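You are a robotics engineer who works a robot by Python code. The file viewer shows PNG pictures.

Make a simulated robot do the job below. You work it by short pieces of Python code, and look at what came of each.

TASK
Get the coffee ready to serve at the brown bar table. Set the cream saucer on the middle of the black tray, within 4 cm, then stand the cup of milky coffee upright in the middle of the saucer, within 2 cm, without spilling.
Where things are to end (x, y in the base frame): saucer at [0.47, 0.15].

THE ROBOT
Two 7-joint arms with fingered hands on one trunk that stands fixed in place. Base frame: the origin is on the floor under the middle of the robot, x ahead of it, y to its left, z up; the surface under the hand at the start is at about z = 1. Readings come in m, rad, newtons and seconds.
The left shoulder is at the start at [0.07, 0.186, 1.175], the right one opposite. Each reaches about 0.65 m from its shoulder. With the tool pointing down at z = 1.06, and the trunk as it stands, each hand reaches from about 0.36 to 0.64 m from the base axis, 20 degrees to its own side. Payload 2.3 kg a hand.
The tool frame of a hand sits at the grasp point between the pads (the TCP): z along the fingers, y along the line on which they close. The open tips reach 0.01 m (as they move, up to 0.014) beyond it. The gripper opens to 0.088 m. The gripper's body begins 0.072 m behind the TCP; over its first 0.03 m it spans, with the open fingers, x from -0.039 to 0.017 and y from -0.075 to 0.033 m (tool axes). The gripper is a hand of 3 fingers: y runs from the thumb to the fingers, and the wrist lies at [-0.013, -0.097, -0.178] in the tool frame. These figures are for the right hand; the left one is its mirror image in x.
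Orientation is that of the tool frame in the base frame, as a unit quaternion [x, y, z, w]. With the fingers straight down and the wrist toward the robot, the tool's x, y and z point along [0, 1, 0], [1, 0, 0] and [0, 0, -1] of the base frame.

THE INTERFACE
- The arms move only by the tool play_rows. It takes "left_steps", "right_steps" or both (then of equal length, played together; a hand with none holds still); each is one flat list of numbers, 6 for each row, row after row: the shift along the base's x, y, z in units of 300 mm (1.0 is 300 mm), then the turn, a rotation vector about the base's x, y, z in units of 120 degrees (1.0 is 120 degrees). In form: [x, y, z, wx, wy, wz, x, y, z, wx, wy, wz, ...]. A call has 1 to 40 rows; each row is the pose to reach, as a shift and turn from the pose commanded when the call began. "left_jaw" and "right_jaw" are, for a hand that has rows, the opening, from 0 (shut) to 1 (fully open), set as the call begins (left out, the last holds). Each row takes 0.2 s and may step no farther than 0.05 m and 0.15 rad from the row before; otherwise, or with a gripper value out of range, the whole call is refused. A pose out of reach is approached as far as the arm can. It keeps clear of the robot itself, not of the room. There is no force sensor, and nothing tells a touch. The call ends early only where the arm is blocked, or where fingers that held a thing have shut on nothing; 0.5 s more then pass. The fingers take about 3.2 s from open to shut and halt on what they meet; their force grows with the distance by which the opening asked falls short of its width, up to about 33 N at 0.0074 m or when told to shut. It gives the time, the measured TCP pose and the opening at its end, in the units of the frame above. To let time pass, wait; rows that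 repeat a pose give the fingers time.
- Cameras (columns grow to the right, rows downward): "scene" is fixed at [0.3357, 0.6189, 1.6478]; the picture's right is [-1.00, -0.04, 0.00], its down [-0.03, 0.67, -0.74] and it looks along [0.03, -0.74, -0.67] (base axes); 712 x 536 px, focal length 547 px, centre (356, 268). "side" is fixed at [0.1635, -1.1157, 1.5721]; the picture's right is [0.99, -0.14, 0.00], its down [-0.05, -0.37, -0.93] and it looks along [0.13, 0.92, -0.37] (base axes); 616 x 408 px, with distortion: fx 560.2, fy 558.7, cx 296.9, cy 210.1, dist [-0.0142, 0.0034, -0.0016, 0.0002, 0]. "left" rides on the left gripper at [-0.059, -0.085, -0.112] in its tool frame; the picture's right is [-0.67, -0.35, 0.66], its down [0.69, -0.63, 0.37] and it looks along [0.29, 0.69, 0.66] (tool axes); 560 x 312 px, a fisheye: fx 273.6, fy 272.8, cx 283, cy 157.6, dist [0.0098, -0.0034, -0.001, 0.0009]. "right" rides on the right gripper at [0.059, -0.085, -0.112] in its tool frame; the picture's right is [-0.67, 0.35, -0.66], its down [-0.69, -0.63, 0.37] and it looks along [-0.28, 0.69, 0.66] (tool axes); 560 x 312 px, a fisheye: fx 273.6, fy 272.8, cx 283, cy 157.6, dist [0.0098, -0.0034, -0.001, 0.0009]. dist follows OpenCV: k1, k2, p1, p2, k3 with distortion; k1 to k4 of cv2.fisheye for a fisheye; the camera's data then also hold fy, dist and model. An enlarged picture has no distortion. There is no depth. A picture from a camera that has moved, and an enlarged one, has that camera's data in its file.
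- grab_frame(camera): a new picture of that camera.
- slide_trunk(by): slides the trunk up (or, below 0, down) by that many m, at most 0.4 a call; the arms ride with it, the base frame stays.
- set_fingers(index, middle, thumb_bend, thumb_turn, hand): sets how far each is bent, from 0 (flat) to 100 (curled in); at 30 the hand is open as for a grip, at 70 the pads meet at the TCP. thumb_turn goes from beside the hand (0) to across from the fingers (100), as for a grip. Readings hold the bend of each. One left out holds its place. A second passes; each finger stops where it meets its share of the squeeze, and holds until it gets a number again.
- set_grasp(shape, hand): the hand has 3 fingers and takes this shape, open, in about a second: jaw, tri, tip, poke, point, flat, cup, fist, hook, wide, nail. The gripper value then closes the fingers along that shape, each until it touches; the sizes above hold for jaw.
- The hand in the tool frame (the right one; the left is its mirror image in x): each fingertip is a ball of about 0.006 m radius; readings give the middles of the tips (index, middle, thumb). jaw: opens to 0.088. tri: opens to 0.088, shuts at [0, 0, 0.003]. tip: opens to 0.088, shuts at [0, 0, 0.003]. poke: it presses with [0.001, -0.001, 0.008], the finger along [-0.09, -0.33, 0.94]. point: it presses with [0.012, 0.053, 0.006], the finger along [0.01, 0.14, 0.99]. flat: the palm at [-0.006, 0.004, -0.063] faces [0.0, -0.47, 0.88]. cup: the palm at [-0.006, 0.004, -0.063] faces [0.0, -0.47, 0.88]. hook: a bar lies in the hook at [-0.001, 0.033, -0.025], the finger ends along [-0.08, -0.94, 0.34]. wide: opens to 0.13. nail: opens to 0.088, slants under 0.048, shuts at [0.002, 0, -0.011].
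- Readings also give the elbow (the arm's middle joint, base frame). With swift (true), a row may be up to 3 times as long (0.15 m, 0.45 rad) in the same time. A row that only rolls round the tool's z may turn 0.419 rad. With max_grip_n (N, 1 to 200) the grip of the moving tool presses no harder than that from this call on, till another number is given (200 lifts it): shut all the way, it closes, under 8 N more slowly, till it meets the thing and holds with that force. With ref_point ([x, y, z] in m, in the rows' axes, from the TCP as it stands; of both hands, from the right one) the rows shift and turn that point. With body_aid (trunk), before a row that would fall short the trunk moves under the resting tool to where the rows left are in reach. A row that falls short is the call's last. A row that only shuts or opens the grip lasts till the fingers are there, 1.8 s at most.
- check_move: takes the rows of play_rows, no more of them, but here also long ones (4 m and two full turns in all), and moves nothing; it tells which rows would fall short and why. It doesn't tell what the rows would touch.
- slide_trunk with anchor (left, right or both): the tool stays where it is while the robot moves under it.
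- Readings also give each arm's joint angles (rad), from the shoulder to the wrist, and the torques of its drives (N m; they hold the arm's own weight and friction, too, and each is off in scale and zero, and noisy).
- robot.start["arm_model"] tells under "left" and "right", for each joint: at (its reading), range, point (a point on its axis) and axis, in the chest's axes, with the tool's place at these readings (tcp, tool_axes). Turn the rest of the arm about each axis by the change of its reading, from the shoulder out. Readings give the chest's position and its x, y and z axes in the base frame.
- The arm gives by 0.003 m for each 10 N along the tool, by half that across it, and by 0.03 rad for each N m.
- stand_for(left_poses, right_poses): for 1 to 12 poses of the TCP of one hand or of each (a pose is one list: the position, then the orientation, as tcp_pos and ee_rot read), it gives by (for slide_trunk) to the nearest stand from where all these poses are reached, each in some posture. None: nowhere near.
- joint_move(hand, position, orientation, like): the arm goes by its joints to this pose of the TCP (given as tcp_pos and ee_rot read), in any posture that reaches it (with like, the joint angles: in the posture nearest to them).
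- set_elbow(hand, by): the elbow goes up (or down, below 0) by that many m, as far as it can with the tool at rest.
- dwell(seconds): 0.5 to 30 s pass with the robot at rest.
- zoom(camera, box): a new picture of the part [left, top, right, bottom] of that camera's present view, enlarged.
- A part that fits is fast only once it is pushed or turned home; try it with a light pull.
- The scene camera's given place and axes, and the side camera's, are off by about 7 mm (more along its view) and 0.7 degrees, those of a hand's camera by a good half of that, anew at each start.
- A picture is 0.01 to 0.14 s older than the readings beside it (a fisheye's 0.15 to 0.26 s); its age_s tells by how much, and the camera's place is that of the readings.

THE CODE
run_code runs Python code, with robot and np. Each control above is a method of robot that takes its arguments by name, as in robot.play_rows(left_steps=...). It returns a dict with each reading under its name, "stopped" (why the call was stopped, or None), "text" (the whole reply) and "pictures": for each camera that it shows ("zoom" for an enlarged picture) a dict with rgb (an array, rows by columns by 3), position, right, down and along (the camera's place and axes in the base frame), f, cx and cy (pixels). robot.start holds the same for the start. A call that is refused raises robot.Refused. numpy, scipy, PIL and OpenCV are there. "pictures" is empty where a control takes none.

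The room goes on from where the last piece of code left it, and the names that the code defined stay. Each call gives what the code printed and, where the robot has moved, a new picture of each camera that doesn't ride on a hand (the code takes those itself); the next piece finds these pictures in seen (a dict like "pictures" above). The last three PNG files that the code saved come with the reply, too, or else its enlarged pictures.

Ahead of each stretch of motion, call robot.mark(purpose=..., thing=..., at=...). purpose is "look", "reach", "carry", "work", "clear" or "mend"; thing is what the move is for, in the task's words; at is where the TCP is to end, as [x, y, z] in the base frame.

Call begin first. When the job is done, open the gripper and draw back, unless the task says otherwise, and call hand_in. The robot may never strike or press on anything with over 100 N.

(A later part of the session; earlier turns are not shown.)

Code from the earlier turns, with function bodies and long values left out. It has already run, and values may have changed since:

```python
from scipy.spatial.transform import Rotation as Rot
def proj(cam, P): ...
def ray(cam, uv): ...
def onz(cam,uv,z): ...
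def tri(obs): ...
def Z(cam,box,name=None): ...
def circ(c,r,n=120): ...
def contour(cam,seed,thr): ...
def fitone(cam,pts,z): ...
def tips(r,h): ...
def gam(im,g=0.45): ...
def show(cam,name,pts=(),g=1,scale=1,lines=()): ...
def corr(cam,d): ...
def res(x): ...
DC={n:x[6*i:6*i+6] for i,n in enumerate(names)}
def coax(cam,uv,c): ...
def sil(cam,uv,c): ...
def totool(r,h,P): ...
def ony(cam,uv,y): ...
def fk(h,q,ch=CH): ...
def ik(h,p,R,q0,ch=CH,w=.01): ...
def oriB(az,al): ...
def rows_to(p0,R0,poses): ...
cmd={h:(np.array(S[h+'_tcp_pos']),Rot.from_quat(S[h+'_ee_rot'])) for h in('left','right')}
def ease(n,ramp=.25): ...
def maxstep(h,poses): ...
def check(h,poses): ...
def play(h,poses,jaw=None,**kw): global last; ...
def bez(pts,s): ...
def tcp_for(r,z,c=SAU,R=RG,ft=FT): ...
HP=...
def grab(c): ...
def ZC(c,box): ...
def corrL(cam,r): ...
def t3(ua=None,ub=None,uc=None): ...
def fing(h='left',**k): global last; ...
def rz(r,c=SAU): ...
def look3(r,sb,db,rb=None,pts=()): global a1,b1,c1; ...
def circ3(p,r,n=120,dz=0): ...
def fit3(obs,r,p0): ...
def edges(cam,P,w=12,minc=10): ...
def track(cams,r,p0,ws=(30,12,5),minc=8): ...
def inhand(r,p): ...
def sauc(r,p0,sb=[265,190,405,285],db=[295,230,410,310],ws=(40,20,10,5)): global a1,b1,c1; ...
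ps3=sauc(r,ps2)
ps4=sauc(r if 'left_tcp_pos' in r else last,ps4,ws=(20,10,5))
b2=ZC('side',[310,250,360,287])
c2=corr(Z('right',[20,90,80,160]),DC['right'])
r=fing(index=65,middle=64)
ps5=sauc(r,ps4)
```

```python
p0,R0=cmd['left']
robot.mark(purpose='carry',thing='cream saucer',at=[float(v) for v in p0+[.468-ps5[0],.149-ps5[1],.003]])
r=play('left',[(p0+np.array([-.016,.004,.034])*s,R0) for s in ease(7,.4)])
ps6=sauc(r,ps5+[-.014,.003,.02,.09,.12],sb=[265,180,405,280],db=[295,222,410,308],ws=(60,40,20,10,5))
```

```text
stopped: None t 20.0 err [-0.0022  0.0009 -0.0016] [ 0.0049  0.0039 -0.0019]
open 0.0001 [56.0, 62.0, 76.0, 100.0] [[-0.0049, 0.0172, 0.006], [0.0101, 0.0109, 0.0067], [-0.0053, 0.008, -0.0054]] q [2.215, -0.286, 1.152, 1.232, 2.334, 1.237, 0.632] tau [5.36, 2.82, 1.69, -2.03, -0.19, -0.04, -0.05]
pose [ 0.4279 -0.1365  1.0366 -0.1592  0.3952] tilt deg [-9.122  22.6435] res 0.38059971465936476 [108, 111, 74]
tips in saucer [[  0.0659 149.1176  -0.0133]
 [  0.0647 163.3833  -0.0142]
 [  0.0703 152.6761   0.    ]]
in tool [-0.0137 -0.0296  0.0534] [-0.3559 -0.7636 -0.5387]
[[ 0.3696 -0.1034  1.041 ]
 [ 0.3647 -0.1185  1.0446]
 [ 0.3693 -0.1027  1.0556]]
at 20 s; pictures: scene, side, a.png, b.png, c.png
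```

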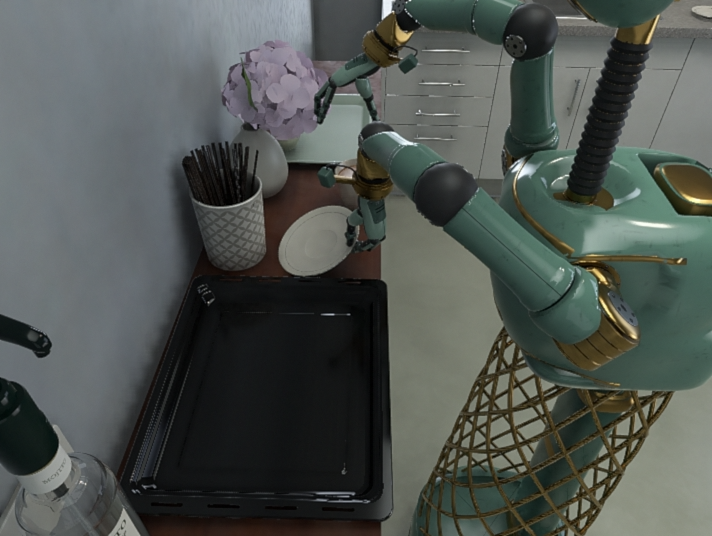

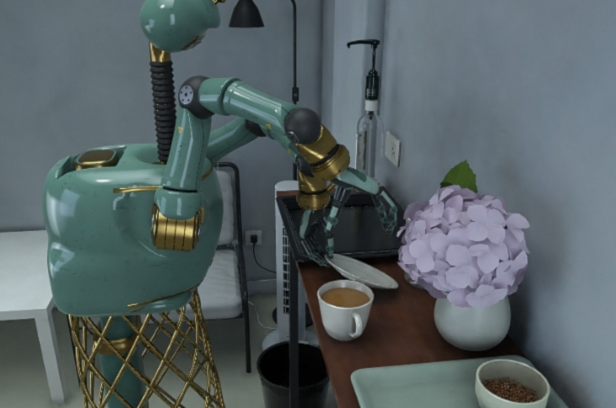

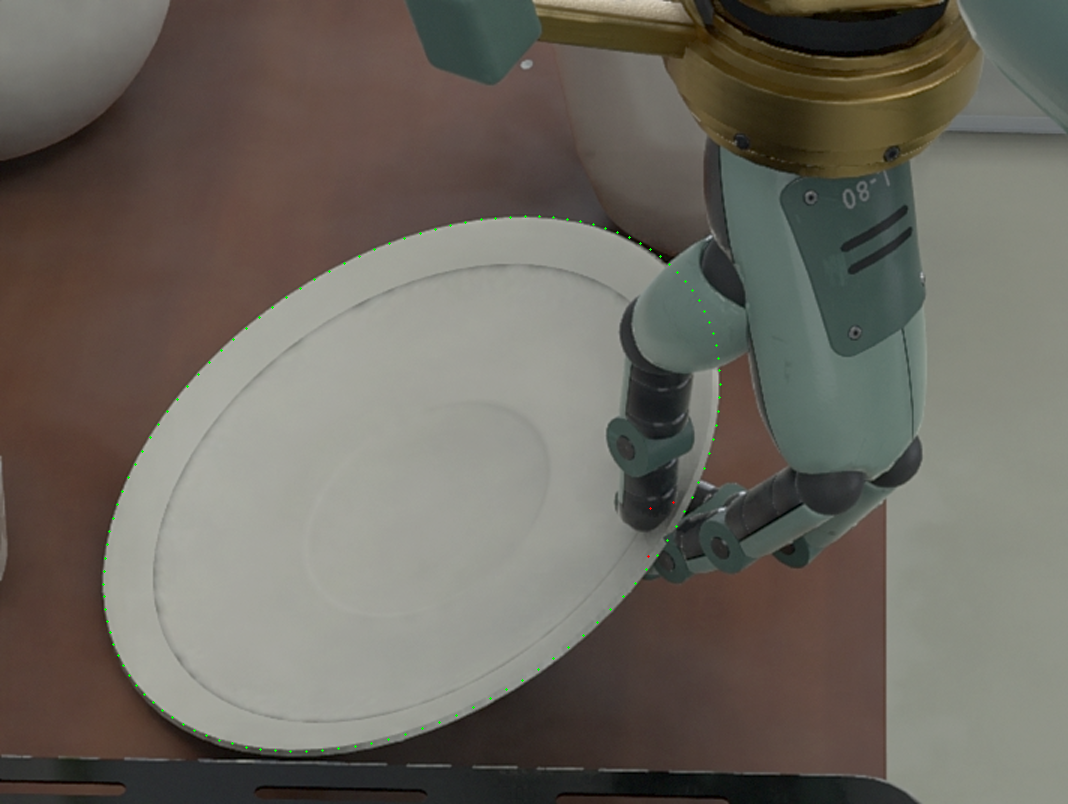

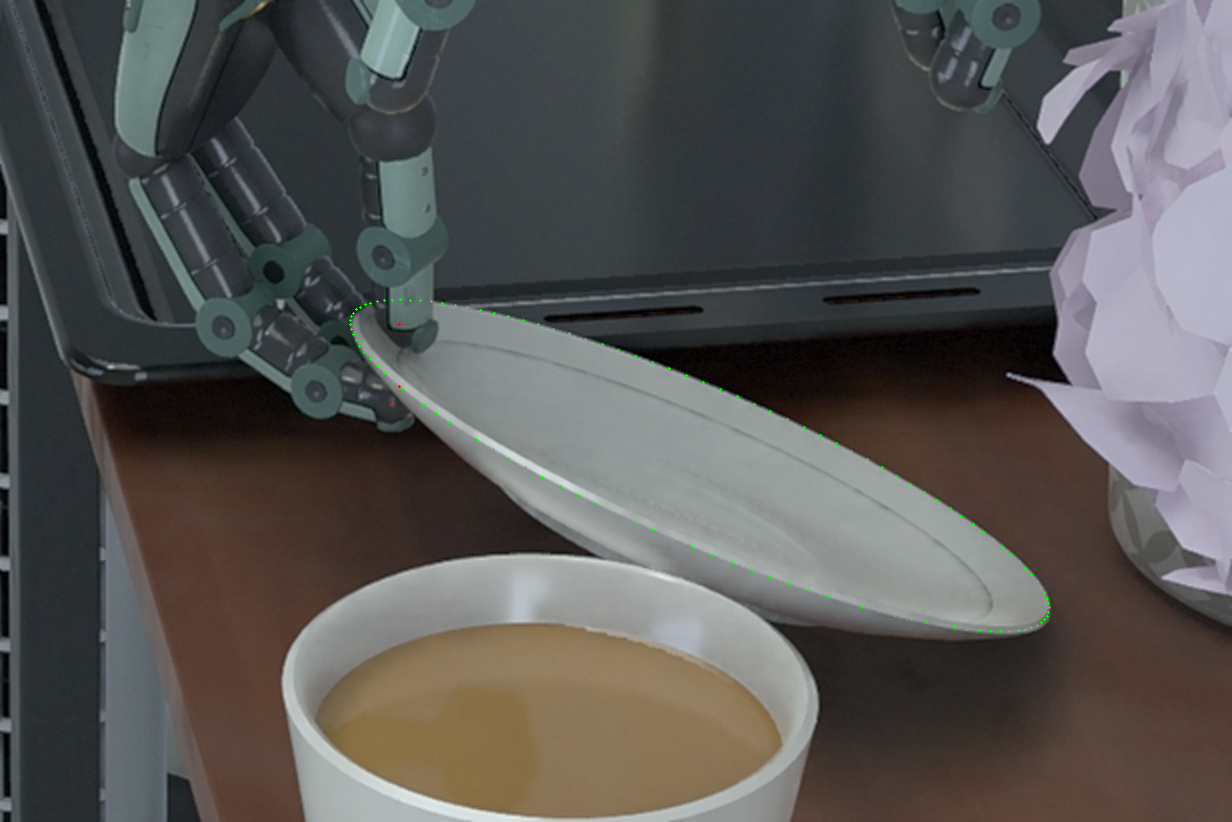

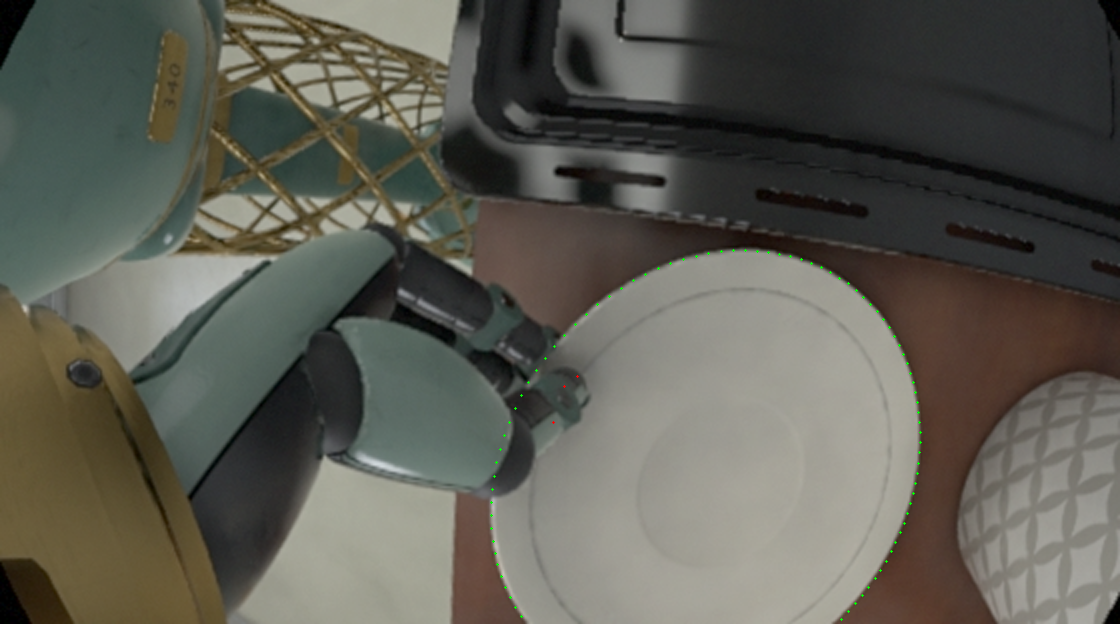

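```python
robot.mark(purpose='mend',thing='cream saucer',at=[float(v) for v in cmd['left'][0]])
r=fing(index=70)
ps7=sauc(r,ps6,sb=[265,180,405,280],db=[295,222,410,308],ws=(40,20,10,5))
```

```text
stopped: None t 21.5 err [-0.0024  0.0012 -0.0014] open 0.0001 [57.0, 62.0, 77.0, 100.0] [[-0.005, 0.0178, 0.005], [0.0108, 0.0096, 0.0068], [-0.0065, 0.0095, -0.005]]
pose [ 0.4294 -0.132   1.0366 -0.183   0.3836] tilt deg [-10.4849  21.976 ] res 0.4380644526430301 [111, 110, 77]
tips in saucer [[  0.0666 152.8797  -0.0128]
 [  0.065  168.4325  -0.0135]
 [  0.0701 155.1635  -0.0005]]
in tool [-0.0183 -0.0285  0.0528] [-0.3675 -0.7455 -0.5561]
[[ 0.3686 -0.1024  1.0415]
 [ 0.3648 -0.1194  1.0456]
 [ 0.3691 -0.1009  1.0545]]
at 22 s; pictures: scene, side, a.png, b.png, c.png
```

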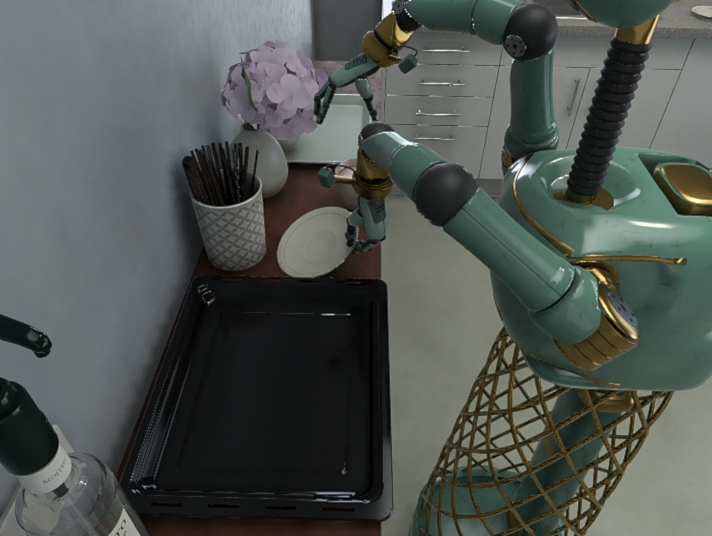

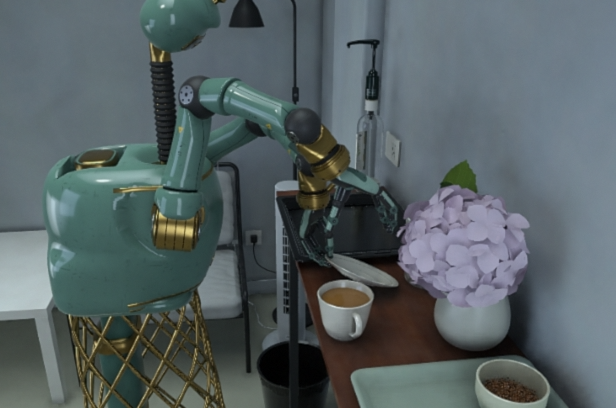

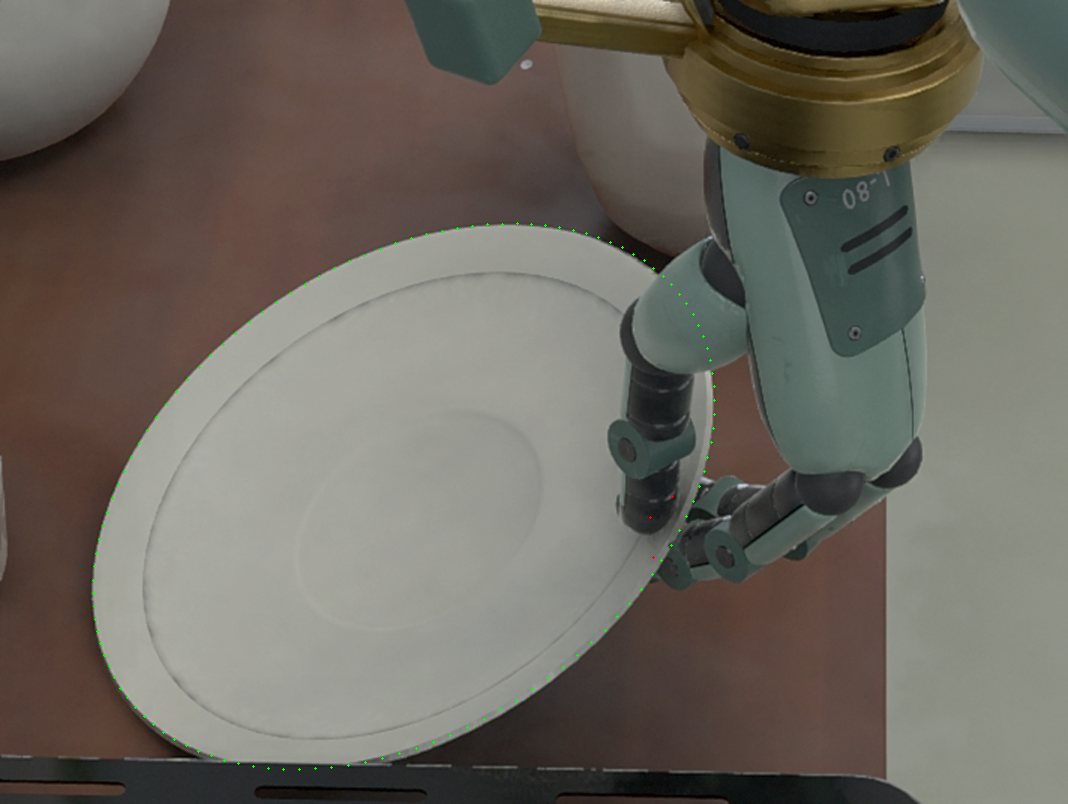

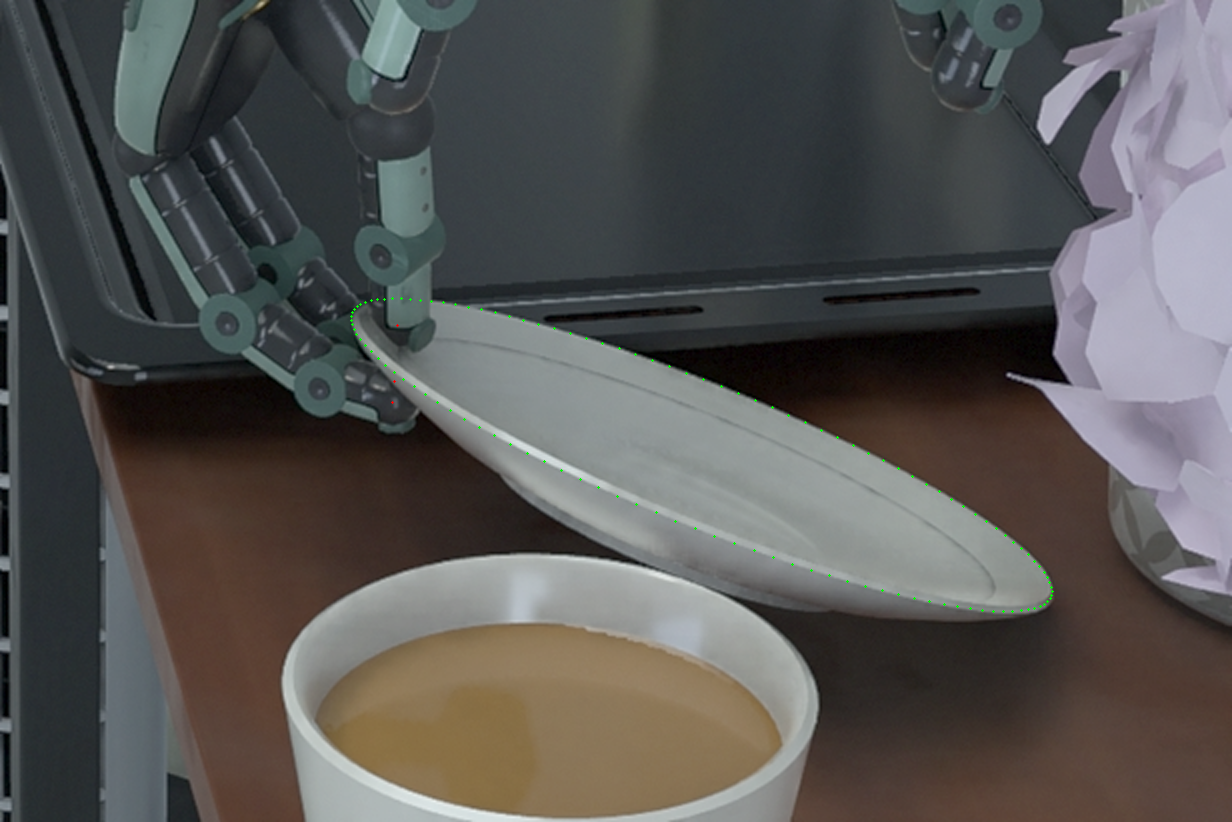

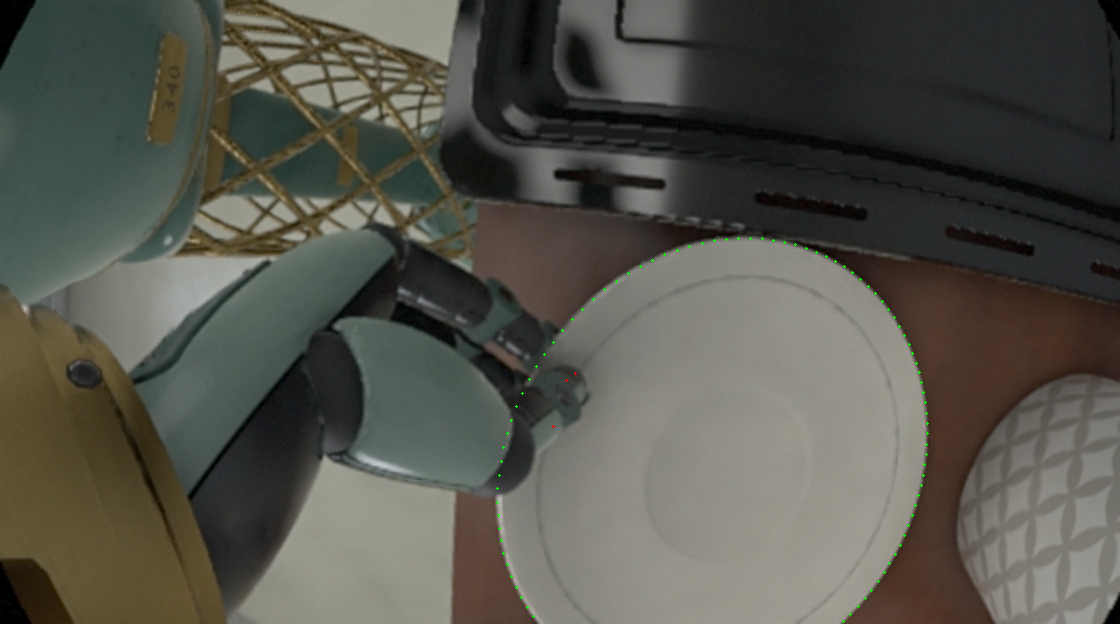

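```python
def about(p0,R0,pivot,rv,shift):
    Q=Rot.from_rotvec(rv); return pivot+Q.apply(p0-pivot)+shift, Q*R0
p0,R0=cmd['left']; piv=tips(last,'left').mean(0)
path=[about(p0,R0,piv,np.array([0,0,np.radians(-5)])*s,bez([[0,0,0],[-.006,-.013,-.008],[-.010,-.014,-.030]],s)) for s in ease(7,.4)]
t=check('left',path); print(t)
assert 'every row' in t
robot.mark(purpose='mend',thing='cream saucer',at=[float(v) for v in path[-1][0]])
r=play('left',path)
ps8=sauc(r,[.418,-.146,1.023,-.03,.05],ws=(60,40,20,10,5))
```

```text
every row is in reach
left fingertips at the last pose, as now bent (base frame): [[0.36, -0.117, 1.012], [0.354, -0.134, 1.016], [0.36, -0.116, 1.026]]
stopped: None t 23.1 err [-0.0015  0.002   0.0001] [ 0.0024 -0.0005  0.0041]
open 0.0001 [58.0, 60.0, 77.0, 100.0] [[-0.0059, 0.0175, 0.0041], [0.0109, 0.0124, 0.0079], [-0.0065, 0.0095, -0.005]] q [2.159, -0.337, 1.131, 1.258, 2.285, 1.159, 0.616] tau [5.41, 1.85, 1.94, -1.4, 0.03, -0.05, -0.06]
pose [ 0.4203 -0.1494  1.0238 -0.0459  0.0703] tilt deg [-2.6303  4.0273] res 0.5882261904810151 [111, 91, 72]
tips in saucer [[  0.0688 149.5683  -0.0125]
 [  0.0683 164.6092  -0.0132]
 [  0.0693 149.835   -0.0004]]
in tool [-0.0204 -0.0395  0.042 ] [-0.083  -0.682  -0.7266]
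[[ 0.3602 -0.115   1.0139]
 [ 0.3537 -0.1318  1.0144]
 [ 0.3605 -0.1145  1.026 ]]
at 23 s; pictures: scene, side, a.png, b.png, c.png
```

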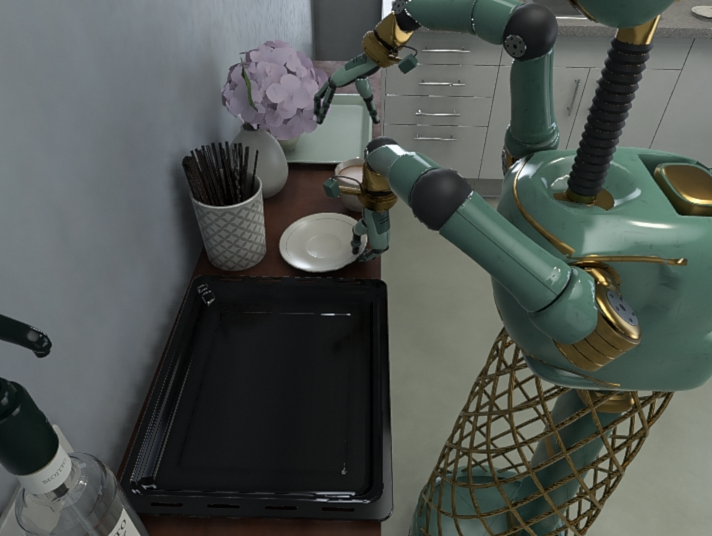

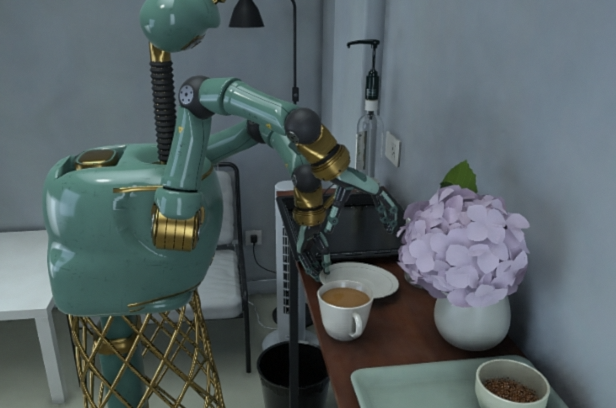

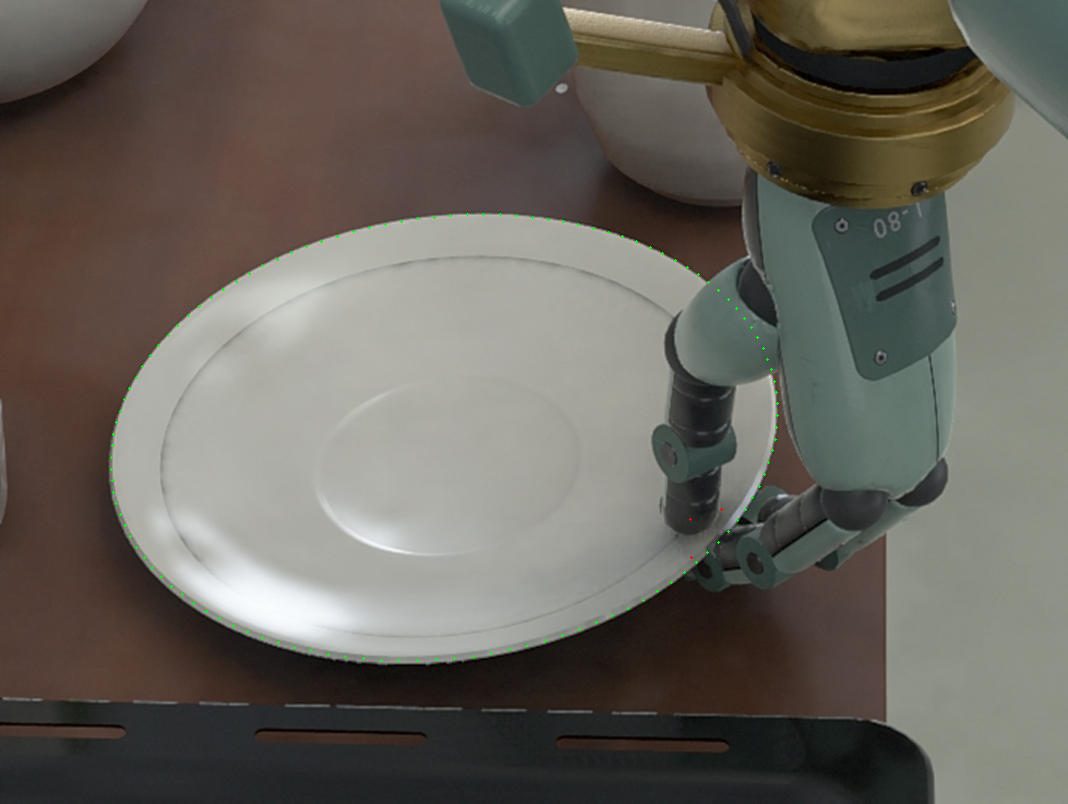

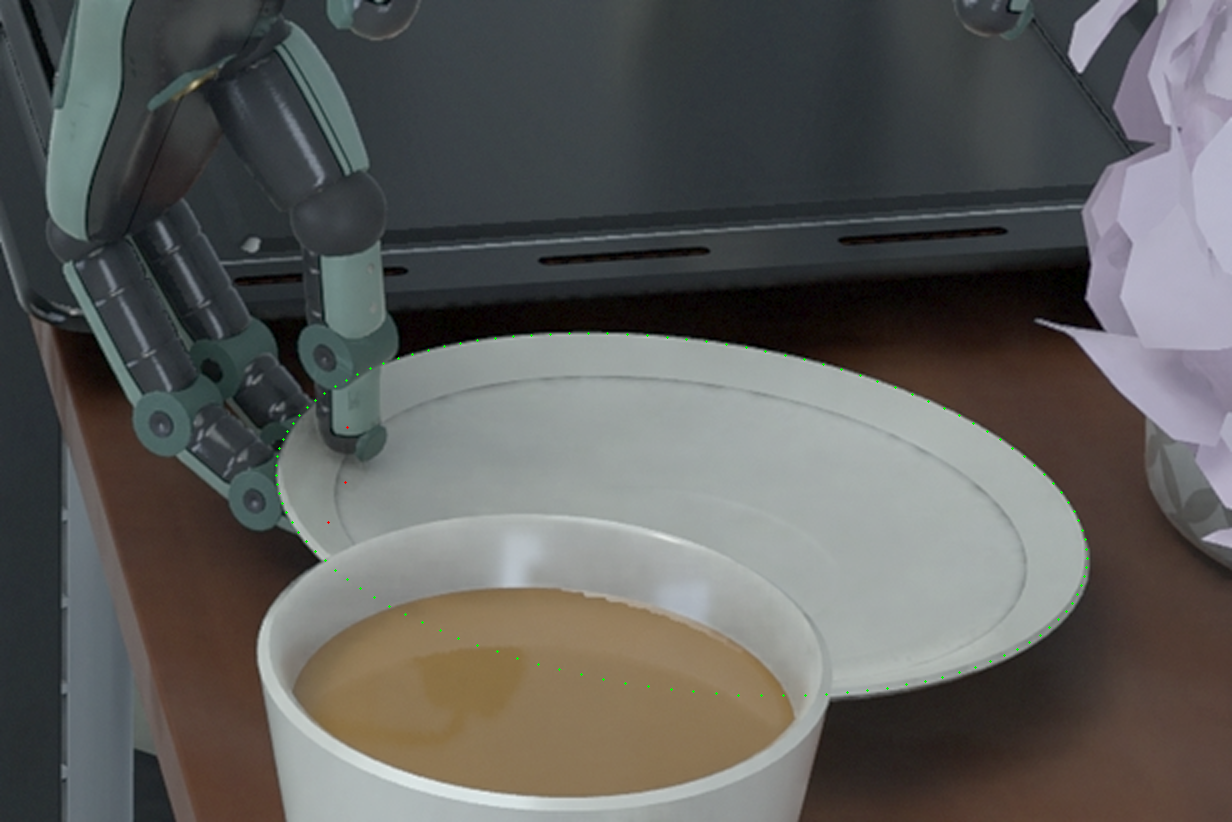

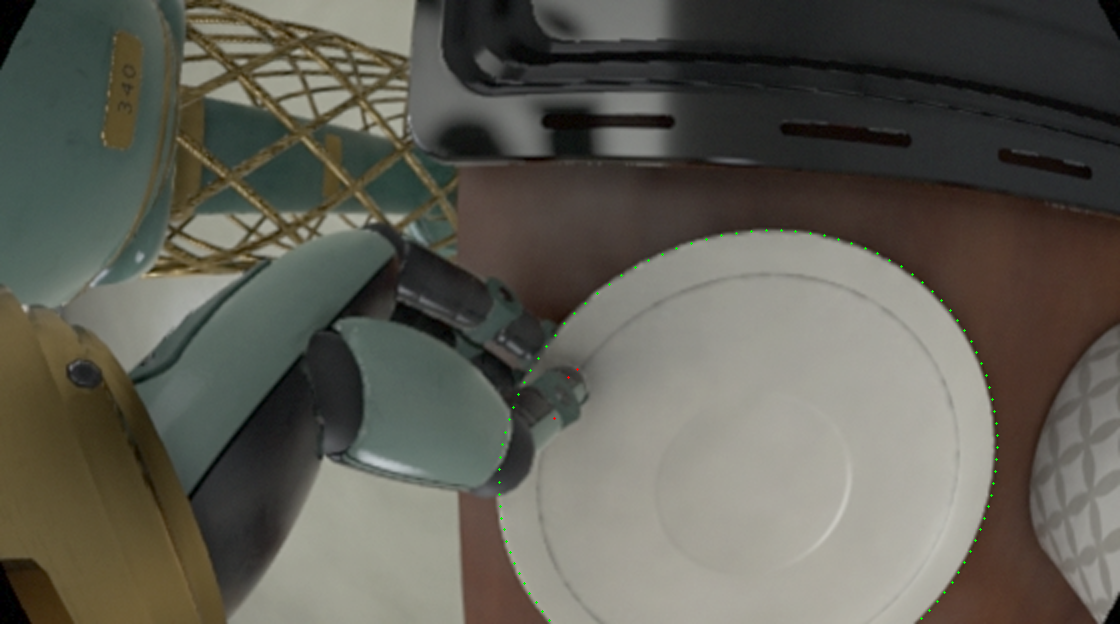

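```python
r=play('left',[cmd['left']],jaw=0.0,max_grip_n=200)
ps9=sauc(r,ps8+[.004,-.004,.001,.03,.02],ws=(60,40,20,10,5))
```

```text
stopped: None t 23.8 err [-0.0018  0.0015  0.0004] [ 0.0033 -0.0008  0.0016]
open 0.0001 [63.0, 65.0, 75.0, 100.0] [[-0.005, 0.0118, 0.0042], [0.0098, 0.008, 0.0074], [-0.0056, 0.0053, -0.0029]] q [2.159, -0.335, 1.131, 1.257, 2.285, 1.161, 0.614] tau [4.7, 2.78, 1.71, -1.4, -0.05, -0.01, -0.03]
pose [ 0.4215 -0.1541  1.0253 -0.0591  0.099 ] tilt deg [-3.3886  5.6721] res 0.3755330132845593 [87, 94, 70]
tips in saucer [[  0.0681 148.5112  -0.0111]
 [  0.0677 161.6563  -0.0124]
 [  0.0685 148.8796  -0.0015]]
in tool [-0.0184 -0.0432  0.0437] [-0.1129 -0.6887 -0.7162]
[[ 0.3625 -0.1191  1.0179]
 [ 0.3563 -0.1334  1.018 ]
 [ 0.363  -0.1187  1.0275]]
at 24 s; pictures: scene, side, a.png, b.png, c.png
```

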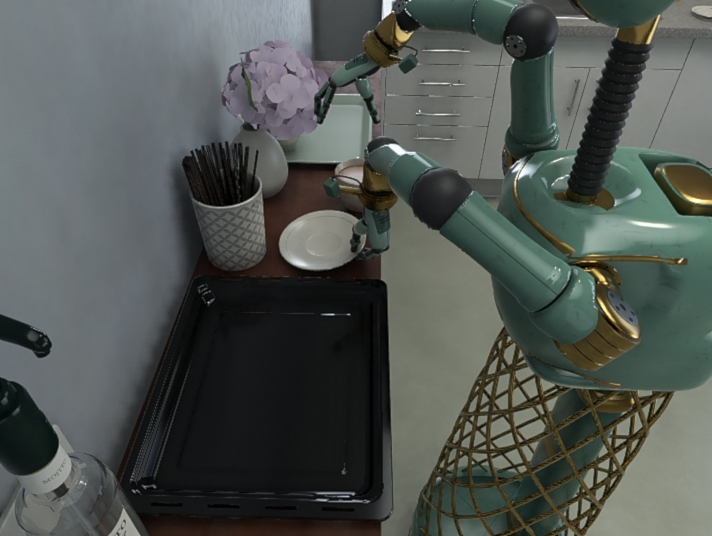

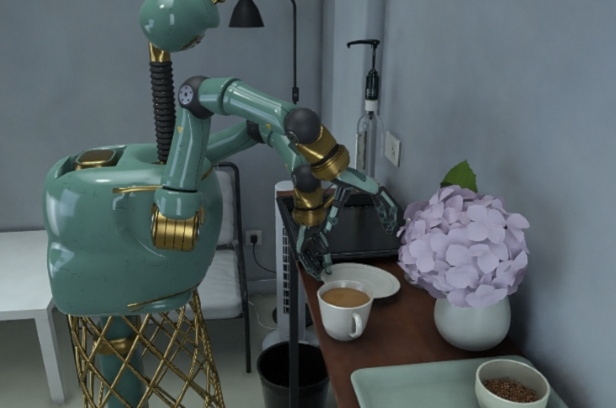

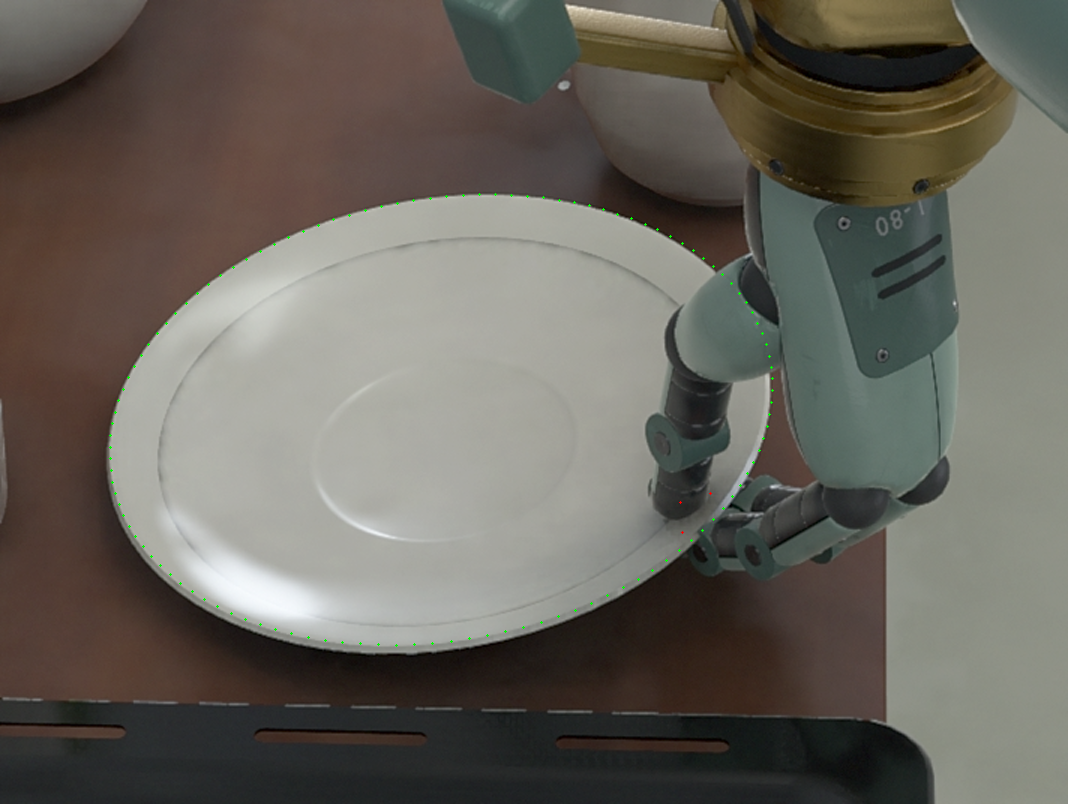

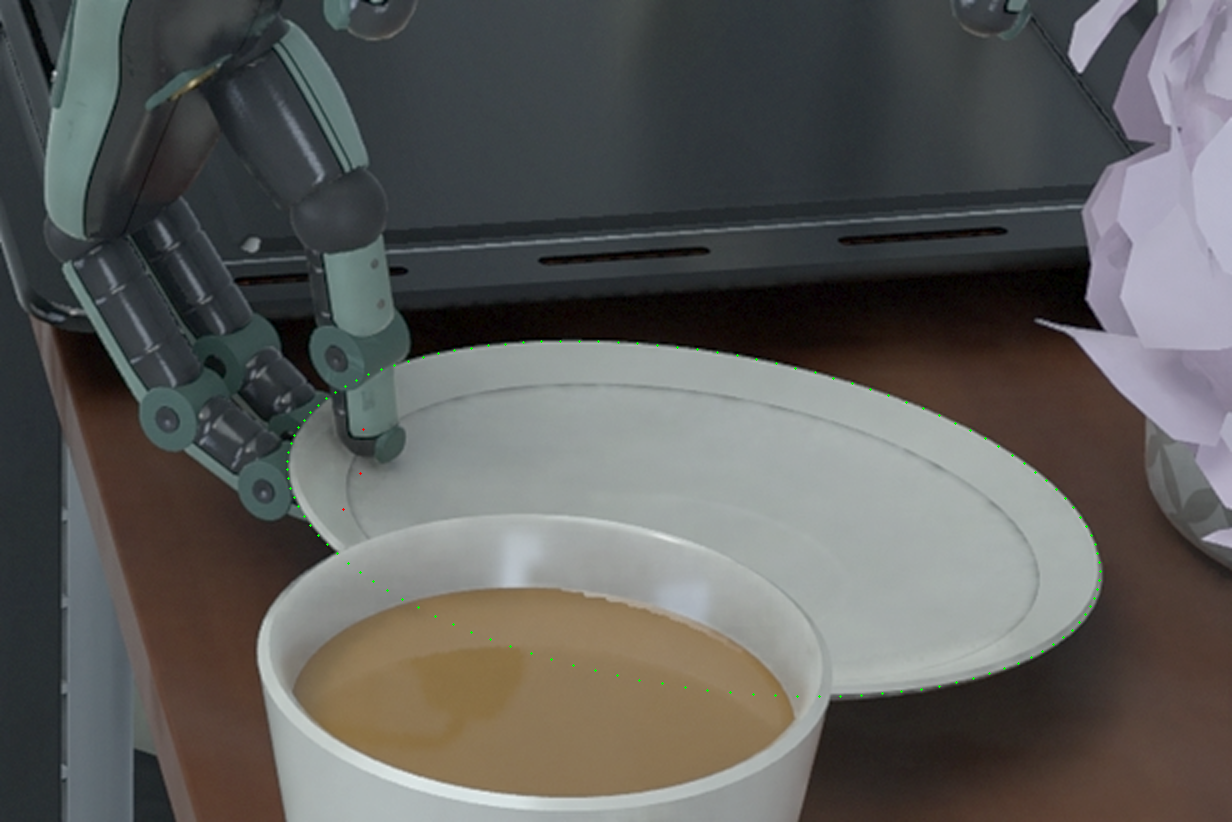

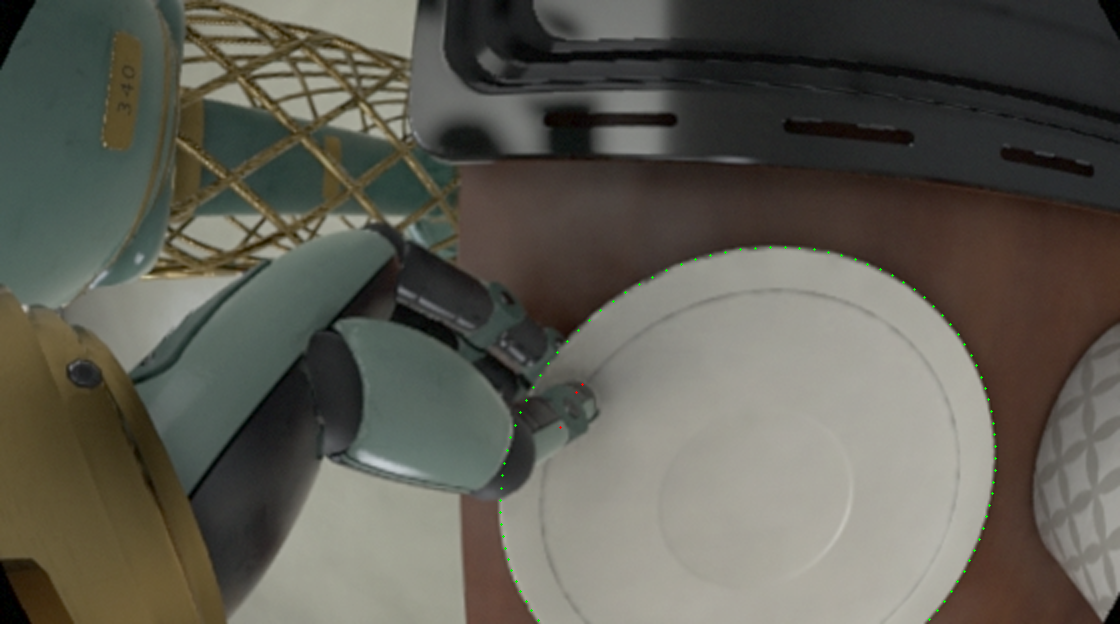

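```python
def dw(s,h='left'):
    global last
    r=robot.dwell(seconds=s); last=r
    print('t',r['time'],'open',r[h+'_opening'],r[h+'_bend'],r[h+'_fingertips']); return r
r=dw(0.8)
ps9=sauc(r,ps9,ws=(60,40,20,10,5))
```

```text
t 24.6 open 0.0001 [63.0, 65.0, 75.0, 100.0] [[-0.005, 0.0118, 0.0042], [0.0098, 0.008, 0.0074], [-0.0056, 0.0053, -0.0029]]
pose [ 0.4218 -0.1531  1.0257 -0.0839  0.0997] tilt deg [-4.808   5.7105] res 0.5258629405031218 [112, 95, 69]
tips in saucer [[  0.068  149.0326  -0.0107]
 [  0.0676 162.1729  -0.0124]
 [  0.0682 149.5749  -0.0011]]
in tool [-0.0191 -0.0431  0.0431] [-0.1317 -0.6755 -0.7255]
[[ 0.3626 -0.1189  1.0179]
 [ 0.3564 -0.1332  1.018 ]
 [ 0.3631 -0.1185  1.0275]]
at 25 s; pictures: scene, side, a.png, b.png, c.png
```

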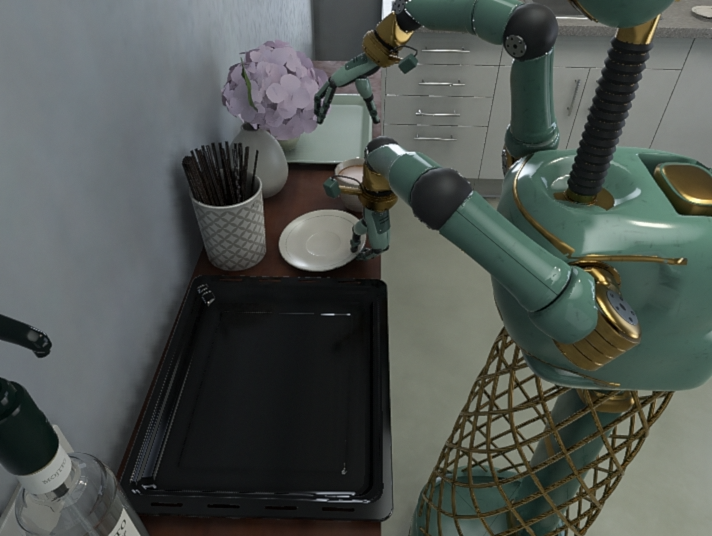

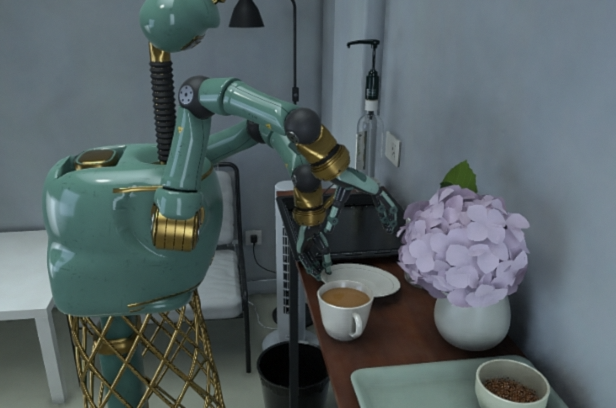

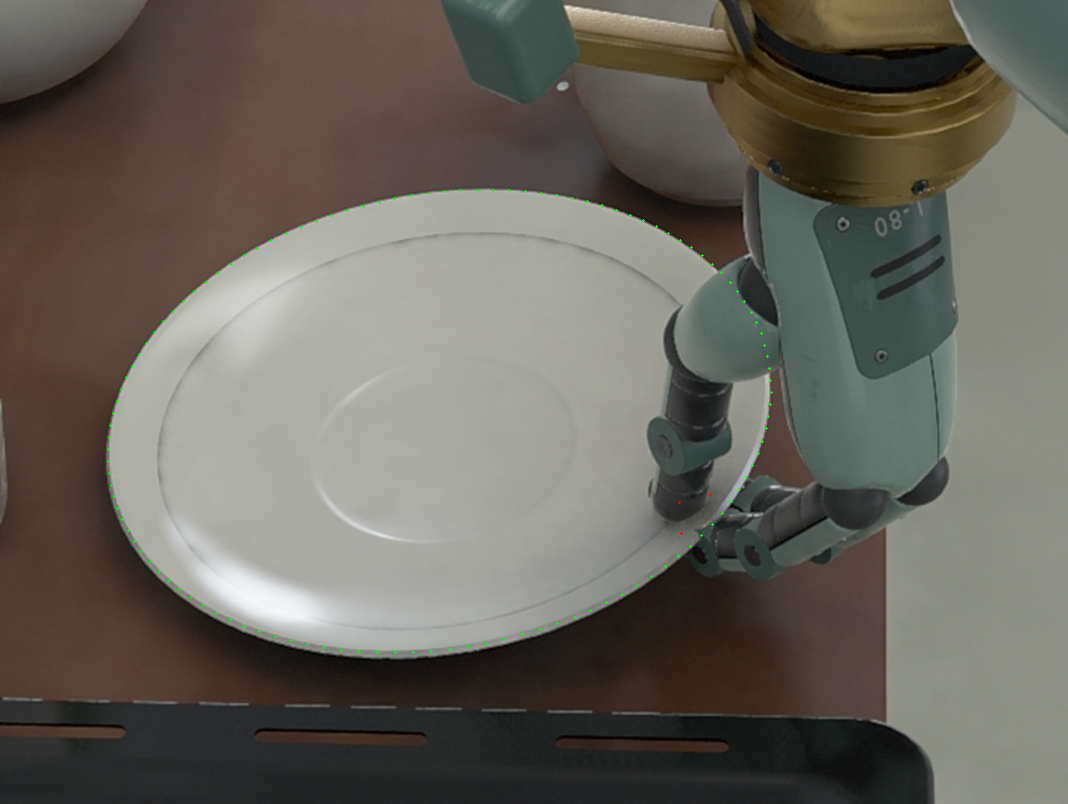

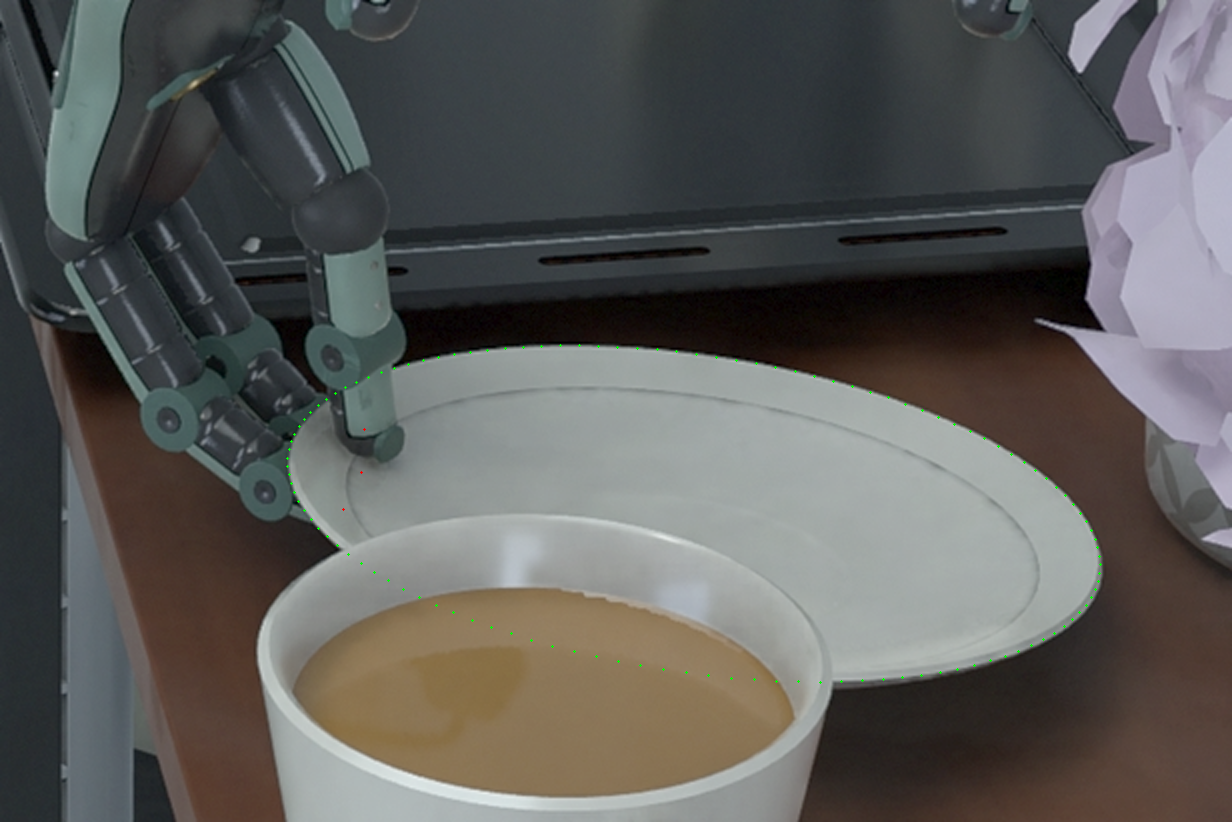

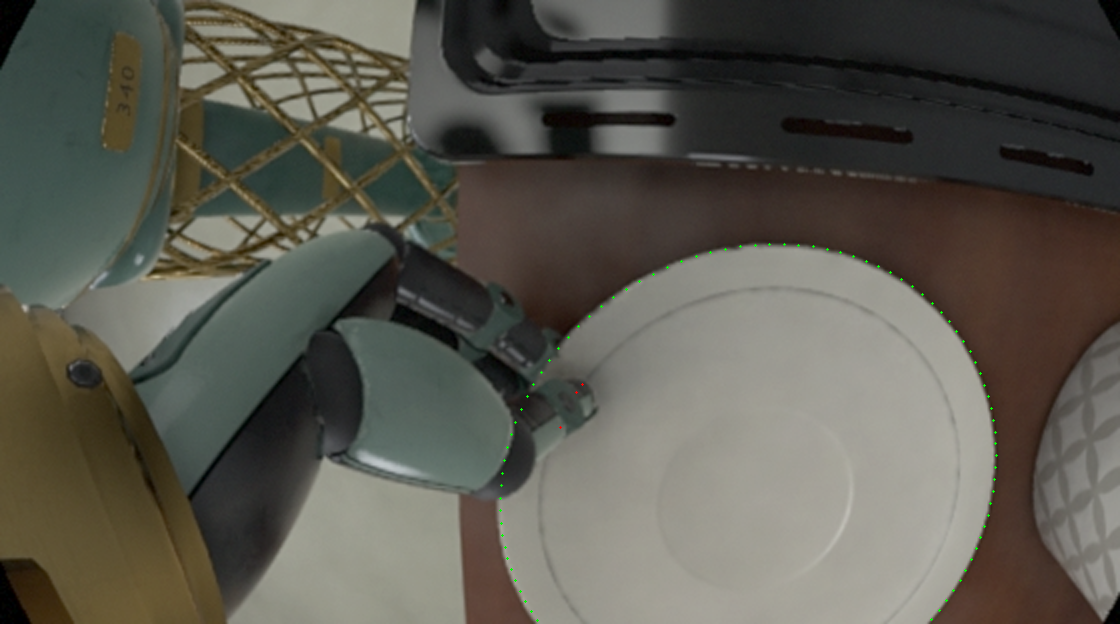

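```python
p0,R0=cmd['left']; piv=tips(last,'left').mean(0)
rad=piv-ps9[:3]; rad[2]=0; rad/=np.linalg.norm(rad)
def liftpose(s):
    p,R=about(p0,R0,piv,-rad*np.radians(12)*s,np.array([0,0,.046])*s)
    k=s**1.3
    return about(p,R,np.r_[ps9[:2]+[.01,0],1.0],np.array([0,0,np.radians(-28)])*k,np.array([-.012,-.004,0])*k)
path=[liftpose(s) for s in ease(10,.35)]
Q=path[-1][1]*R0.inv()
print('rigid centre',path[-1][0]+Q.apply(ps9[:3]-p0),'normal',Q.apply(Rot.from_rotvec([*ps9[3:],0]).apply([0,0,1])))
for P,R in path[1::2]: print('iPIP',P+R.apply([-.007,.027,-.03]),'mPIP',P+R.apply([.01,.033,-.028]),'wrist',P+R.apply(HP[6]),'cam',P+R.apply(HP[5]))
print(maxstep('left',path),check('left',path+[(path[-1][0]+[0,.01,.05],path[-1][1]),(path[-1][0]+[.05,.3,.05],path[-1][1])]))
```

```text
rigid centre [ 0.4102 -0.1529  1.0716] normal [-0.0414 -0.0961  0.9945]
iPIP [ 0.3408 -0.0947  1.037 ] mPIP [ 0.3269 -0.1049  1.0313] wrist [ 0.3205 -0.1077  1.2297] cam [ 0.3959 -0.0784  1.1737]
iPIP [ 0.3445 -0.0869  1.0502] mPIP [ 0.3299 -0.0952  1.0436] wrist [ 0.3171 -0.1067  1.2414] cam [ 0.3969 -0.083   1.1889]
iPIP [ 0.3513 -0.0769  1.0644] mPIP [ 0.3358 -0.0827  1.0569] wrist [ 0.3135 -0.1011  1.2533] cam [ 0.398  -0.0872  1.2047]
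iPIP [ 0.36   -0.0681  1.0776] mPIP [ 0.3442 -0.0711  1.0692] wrist [ 0.3108 -0.0927  1.2637] cam [ 0.3984 -0.0906  1.219 ]
iPIP [ 0.3634 -0.0655  1.0818] mPIP [ 0.3475 -0.0675  1.0732] wrist [ 0.3102 -0.0894  1.2669] cam [ 0.3984 -0.0916  1.2234]
(np.float64(0.0077341719442233815), 0.08859630591604122) every row is in reach
left fingertips at the last pose, as now bent (base frame): [[0.424, 0.205, 1.114], [0.412, 0.195, 1.111], [0.423, 0.203, 1.124]]
at 25 s; pictures: scene, side
```

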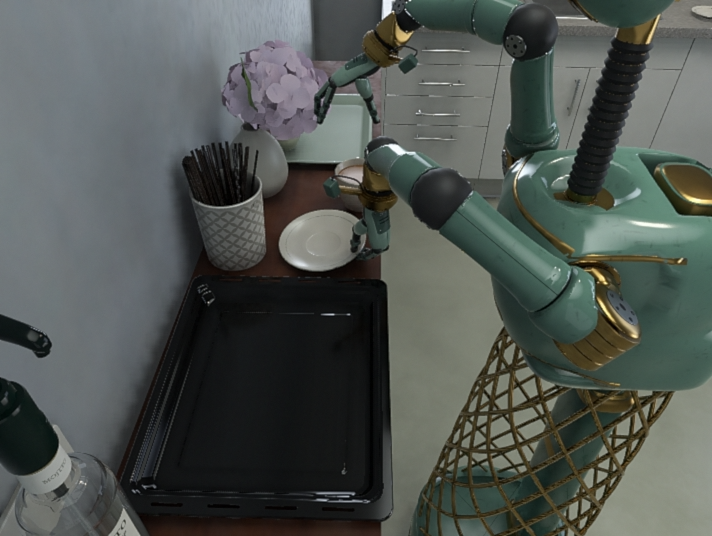

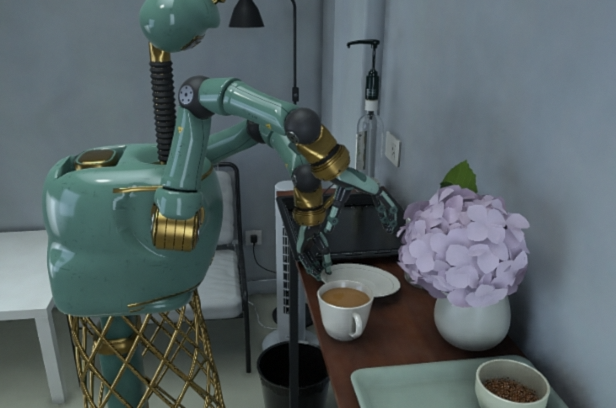

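```python
robot.mark(purpose='carry',thing='cream saucer',at=[0.435,0.20,1.025])
r=play('left',path)
def blob(cam,P,thr=95):
    u=proj(cam,P)[0].astype(int); return contour(cam,u,thr)[::12]
ps10=sauc(r,[.414,-.14,1.045,.25,.35],sb=[265,175,405,280],db=[295,217,410,308],ws=(80,60,40,20,10,5))
```

```text
stopped: None t 27.1 err [-0.0019  0.0018 -0.0003] [0.0058 0.0021 0.001 ]
open 0.0001 [62.0, 72.0, 77.0, 97.0] [[-0.0043, 0.0144, 0.004], [0.0096, -0.0009, 0.0031], [-0.0098, 0.0079, -0.0055]] q [2.267, -0.234, 1.215, 1.361, 2.162, 1.309, 0.176] tau [5.32, 2.69, 1.77, -1.87, -0.31, -0.09, 0.03]
pose [ 0.4208 -0.1386  1.0485 -0.0779  0.5752] tilt deg [-4.4628 32.9574] res 0.40562237652477995 [98, 99, 81]
tips in saucer [[  0.067  136.7826  -0.0107]
 [  0.0683 154.325   -0.0118]
 [  0.0709 138.8154   0.0012]]
in tool [-0.0304 -0.02    0.0563] [-0.6927 -0.5299 -0.4892]
[[ 0.373  -0.0926  1.0626]
 [ 0.3621 -0.1086  1.0698]
 [ 0.3756 -0.0908  1.075 ]]
at 27 s; pictures: scene, side, a.png, b.png, c.png
```

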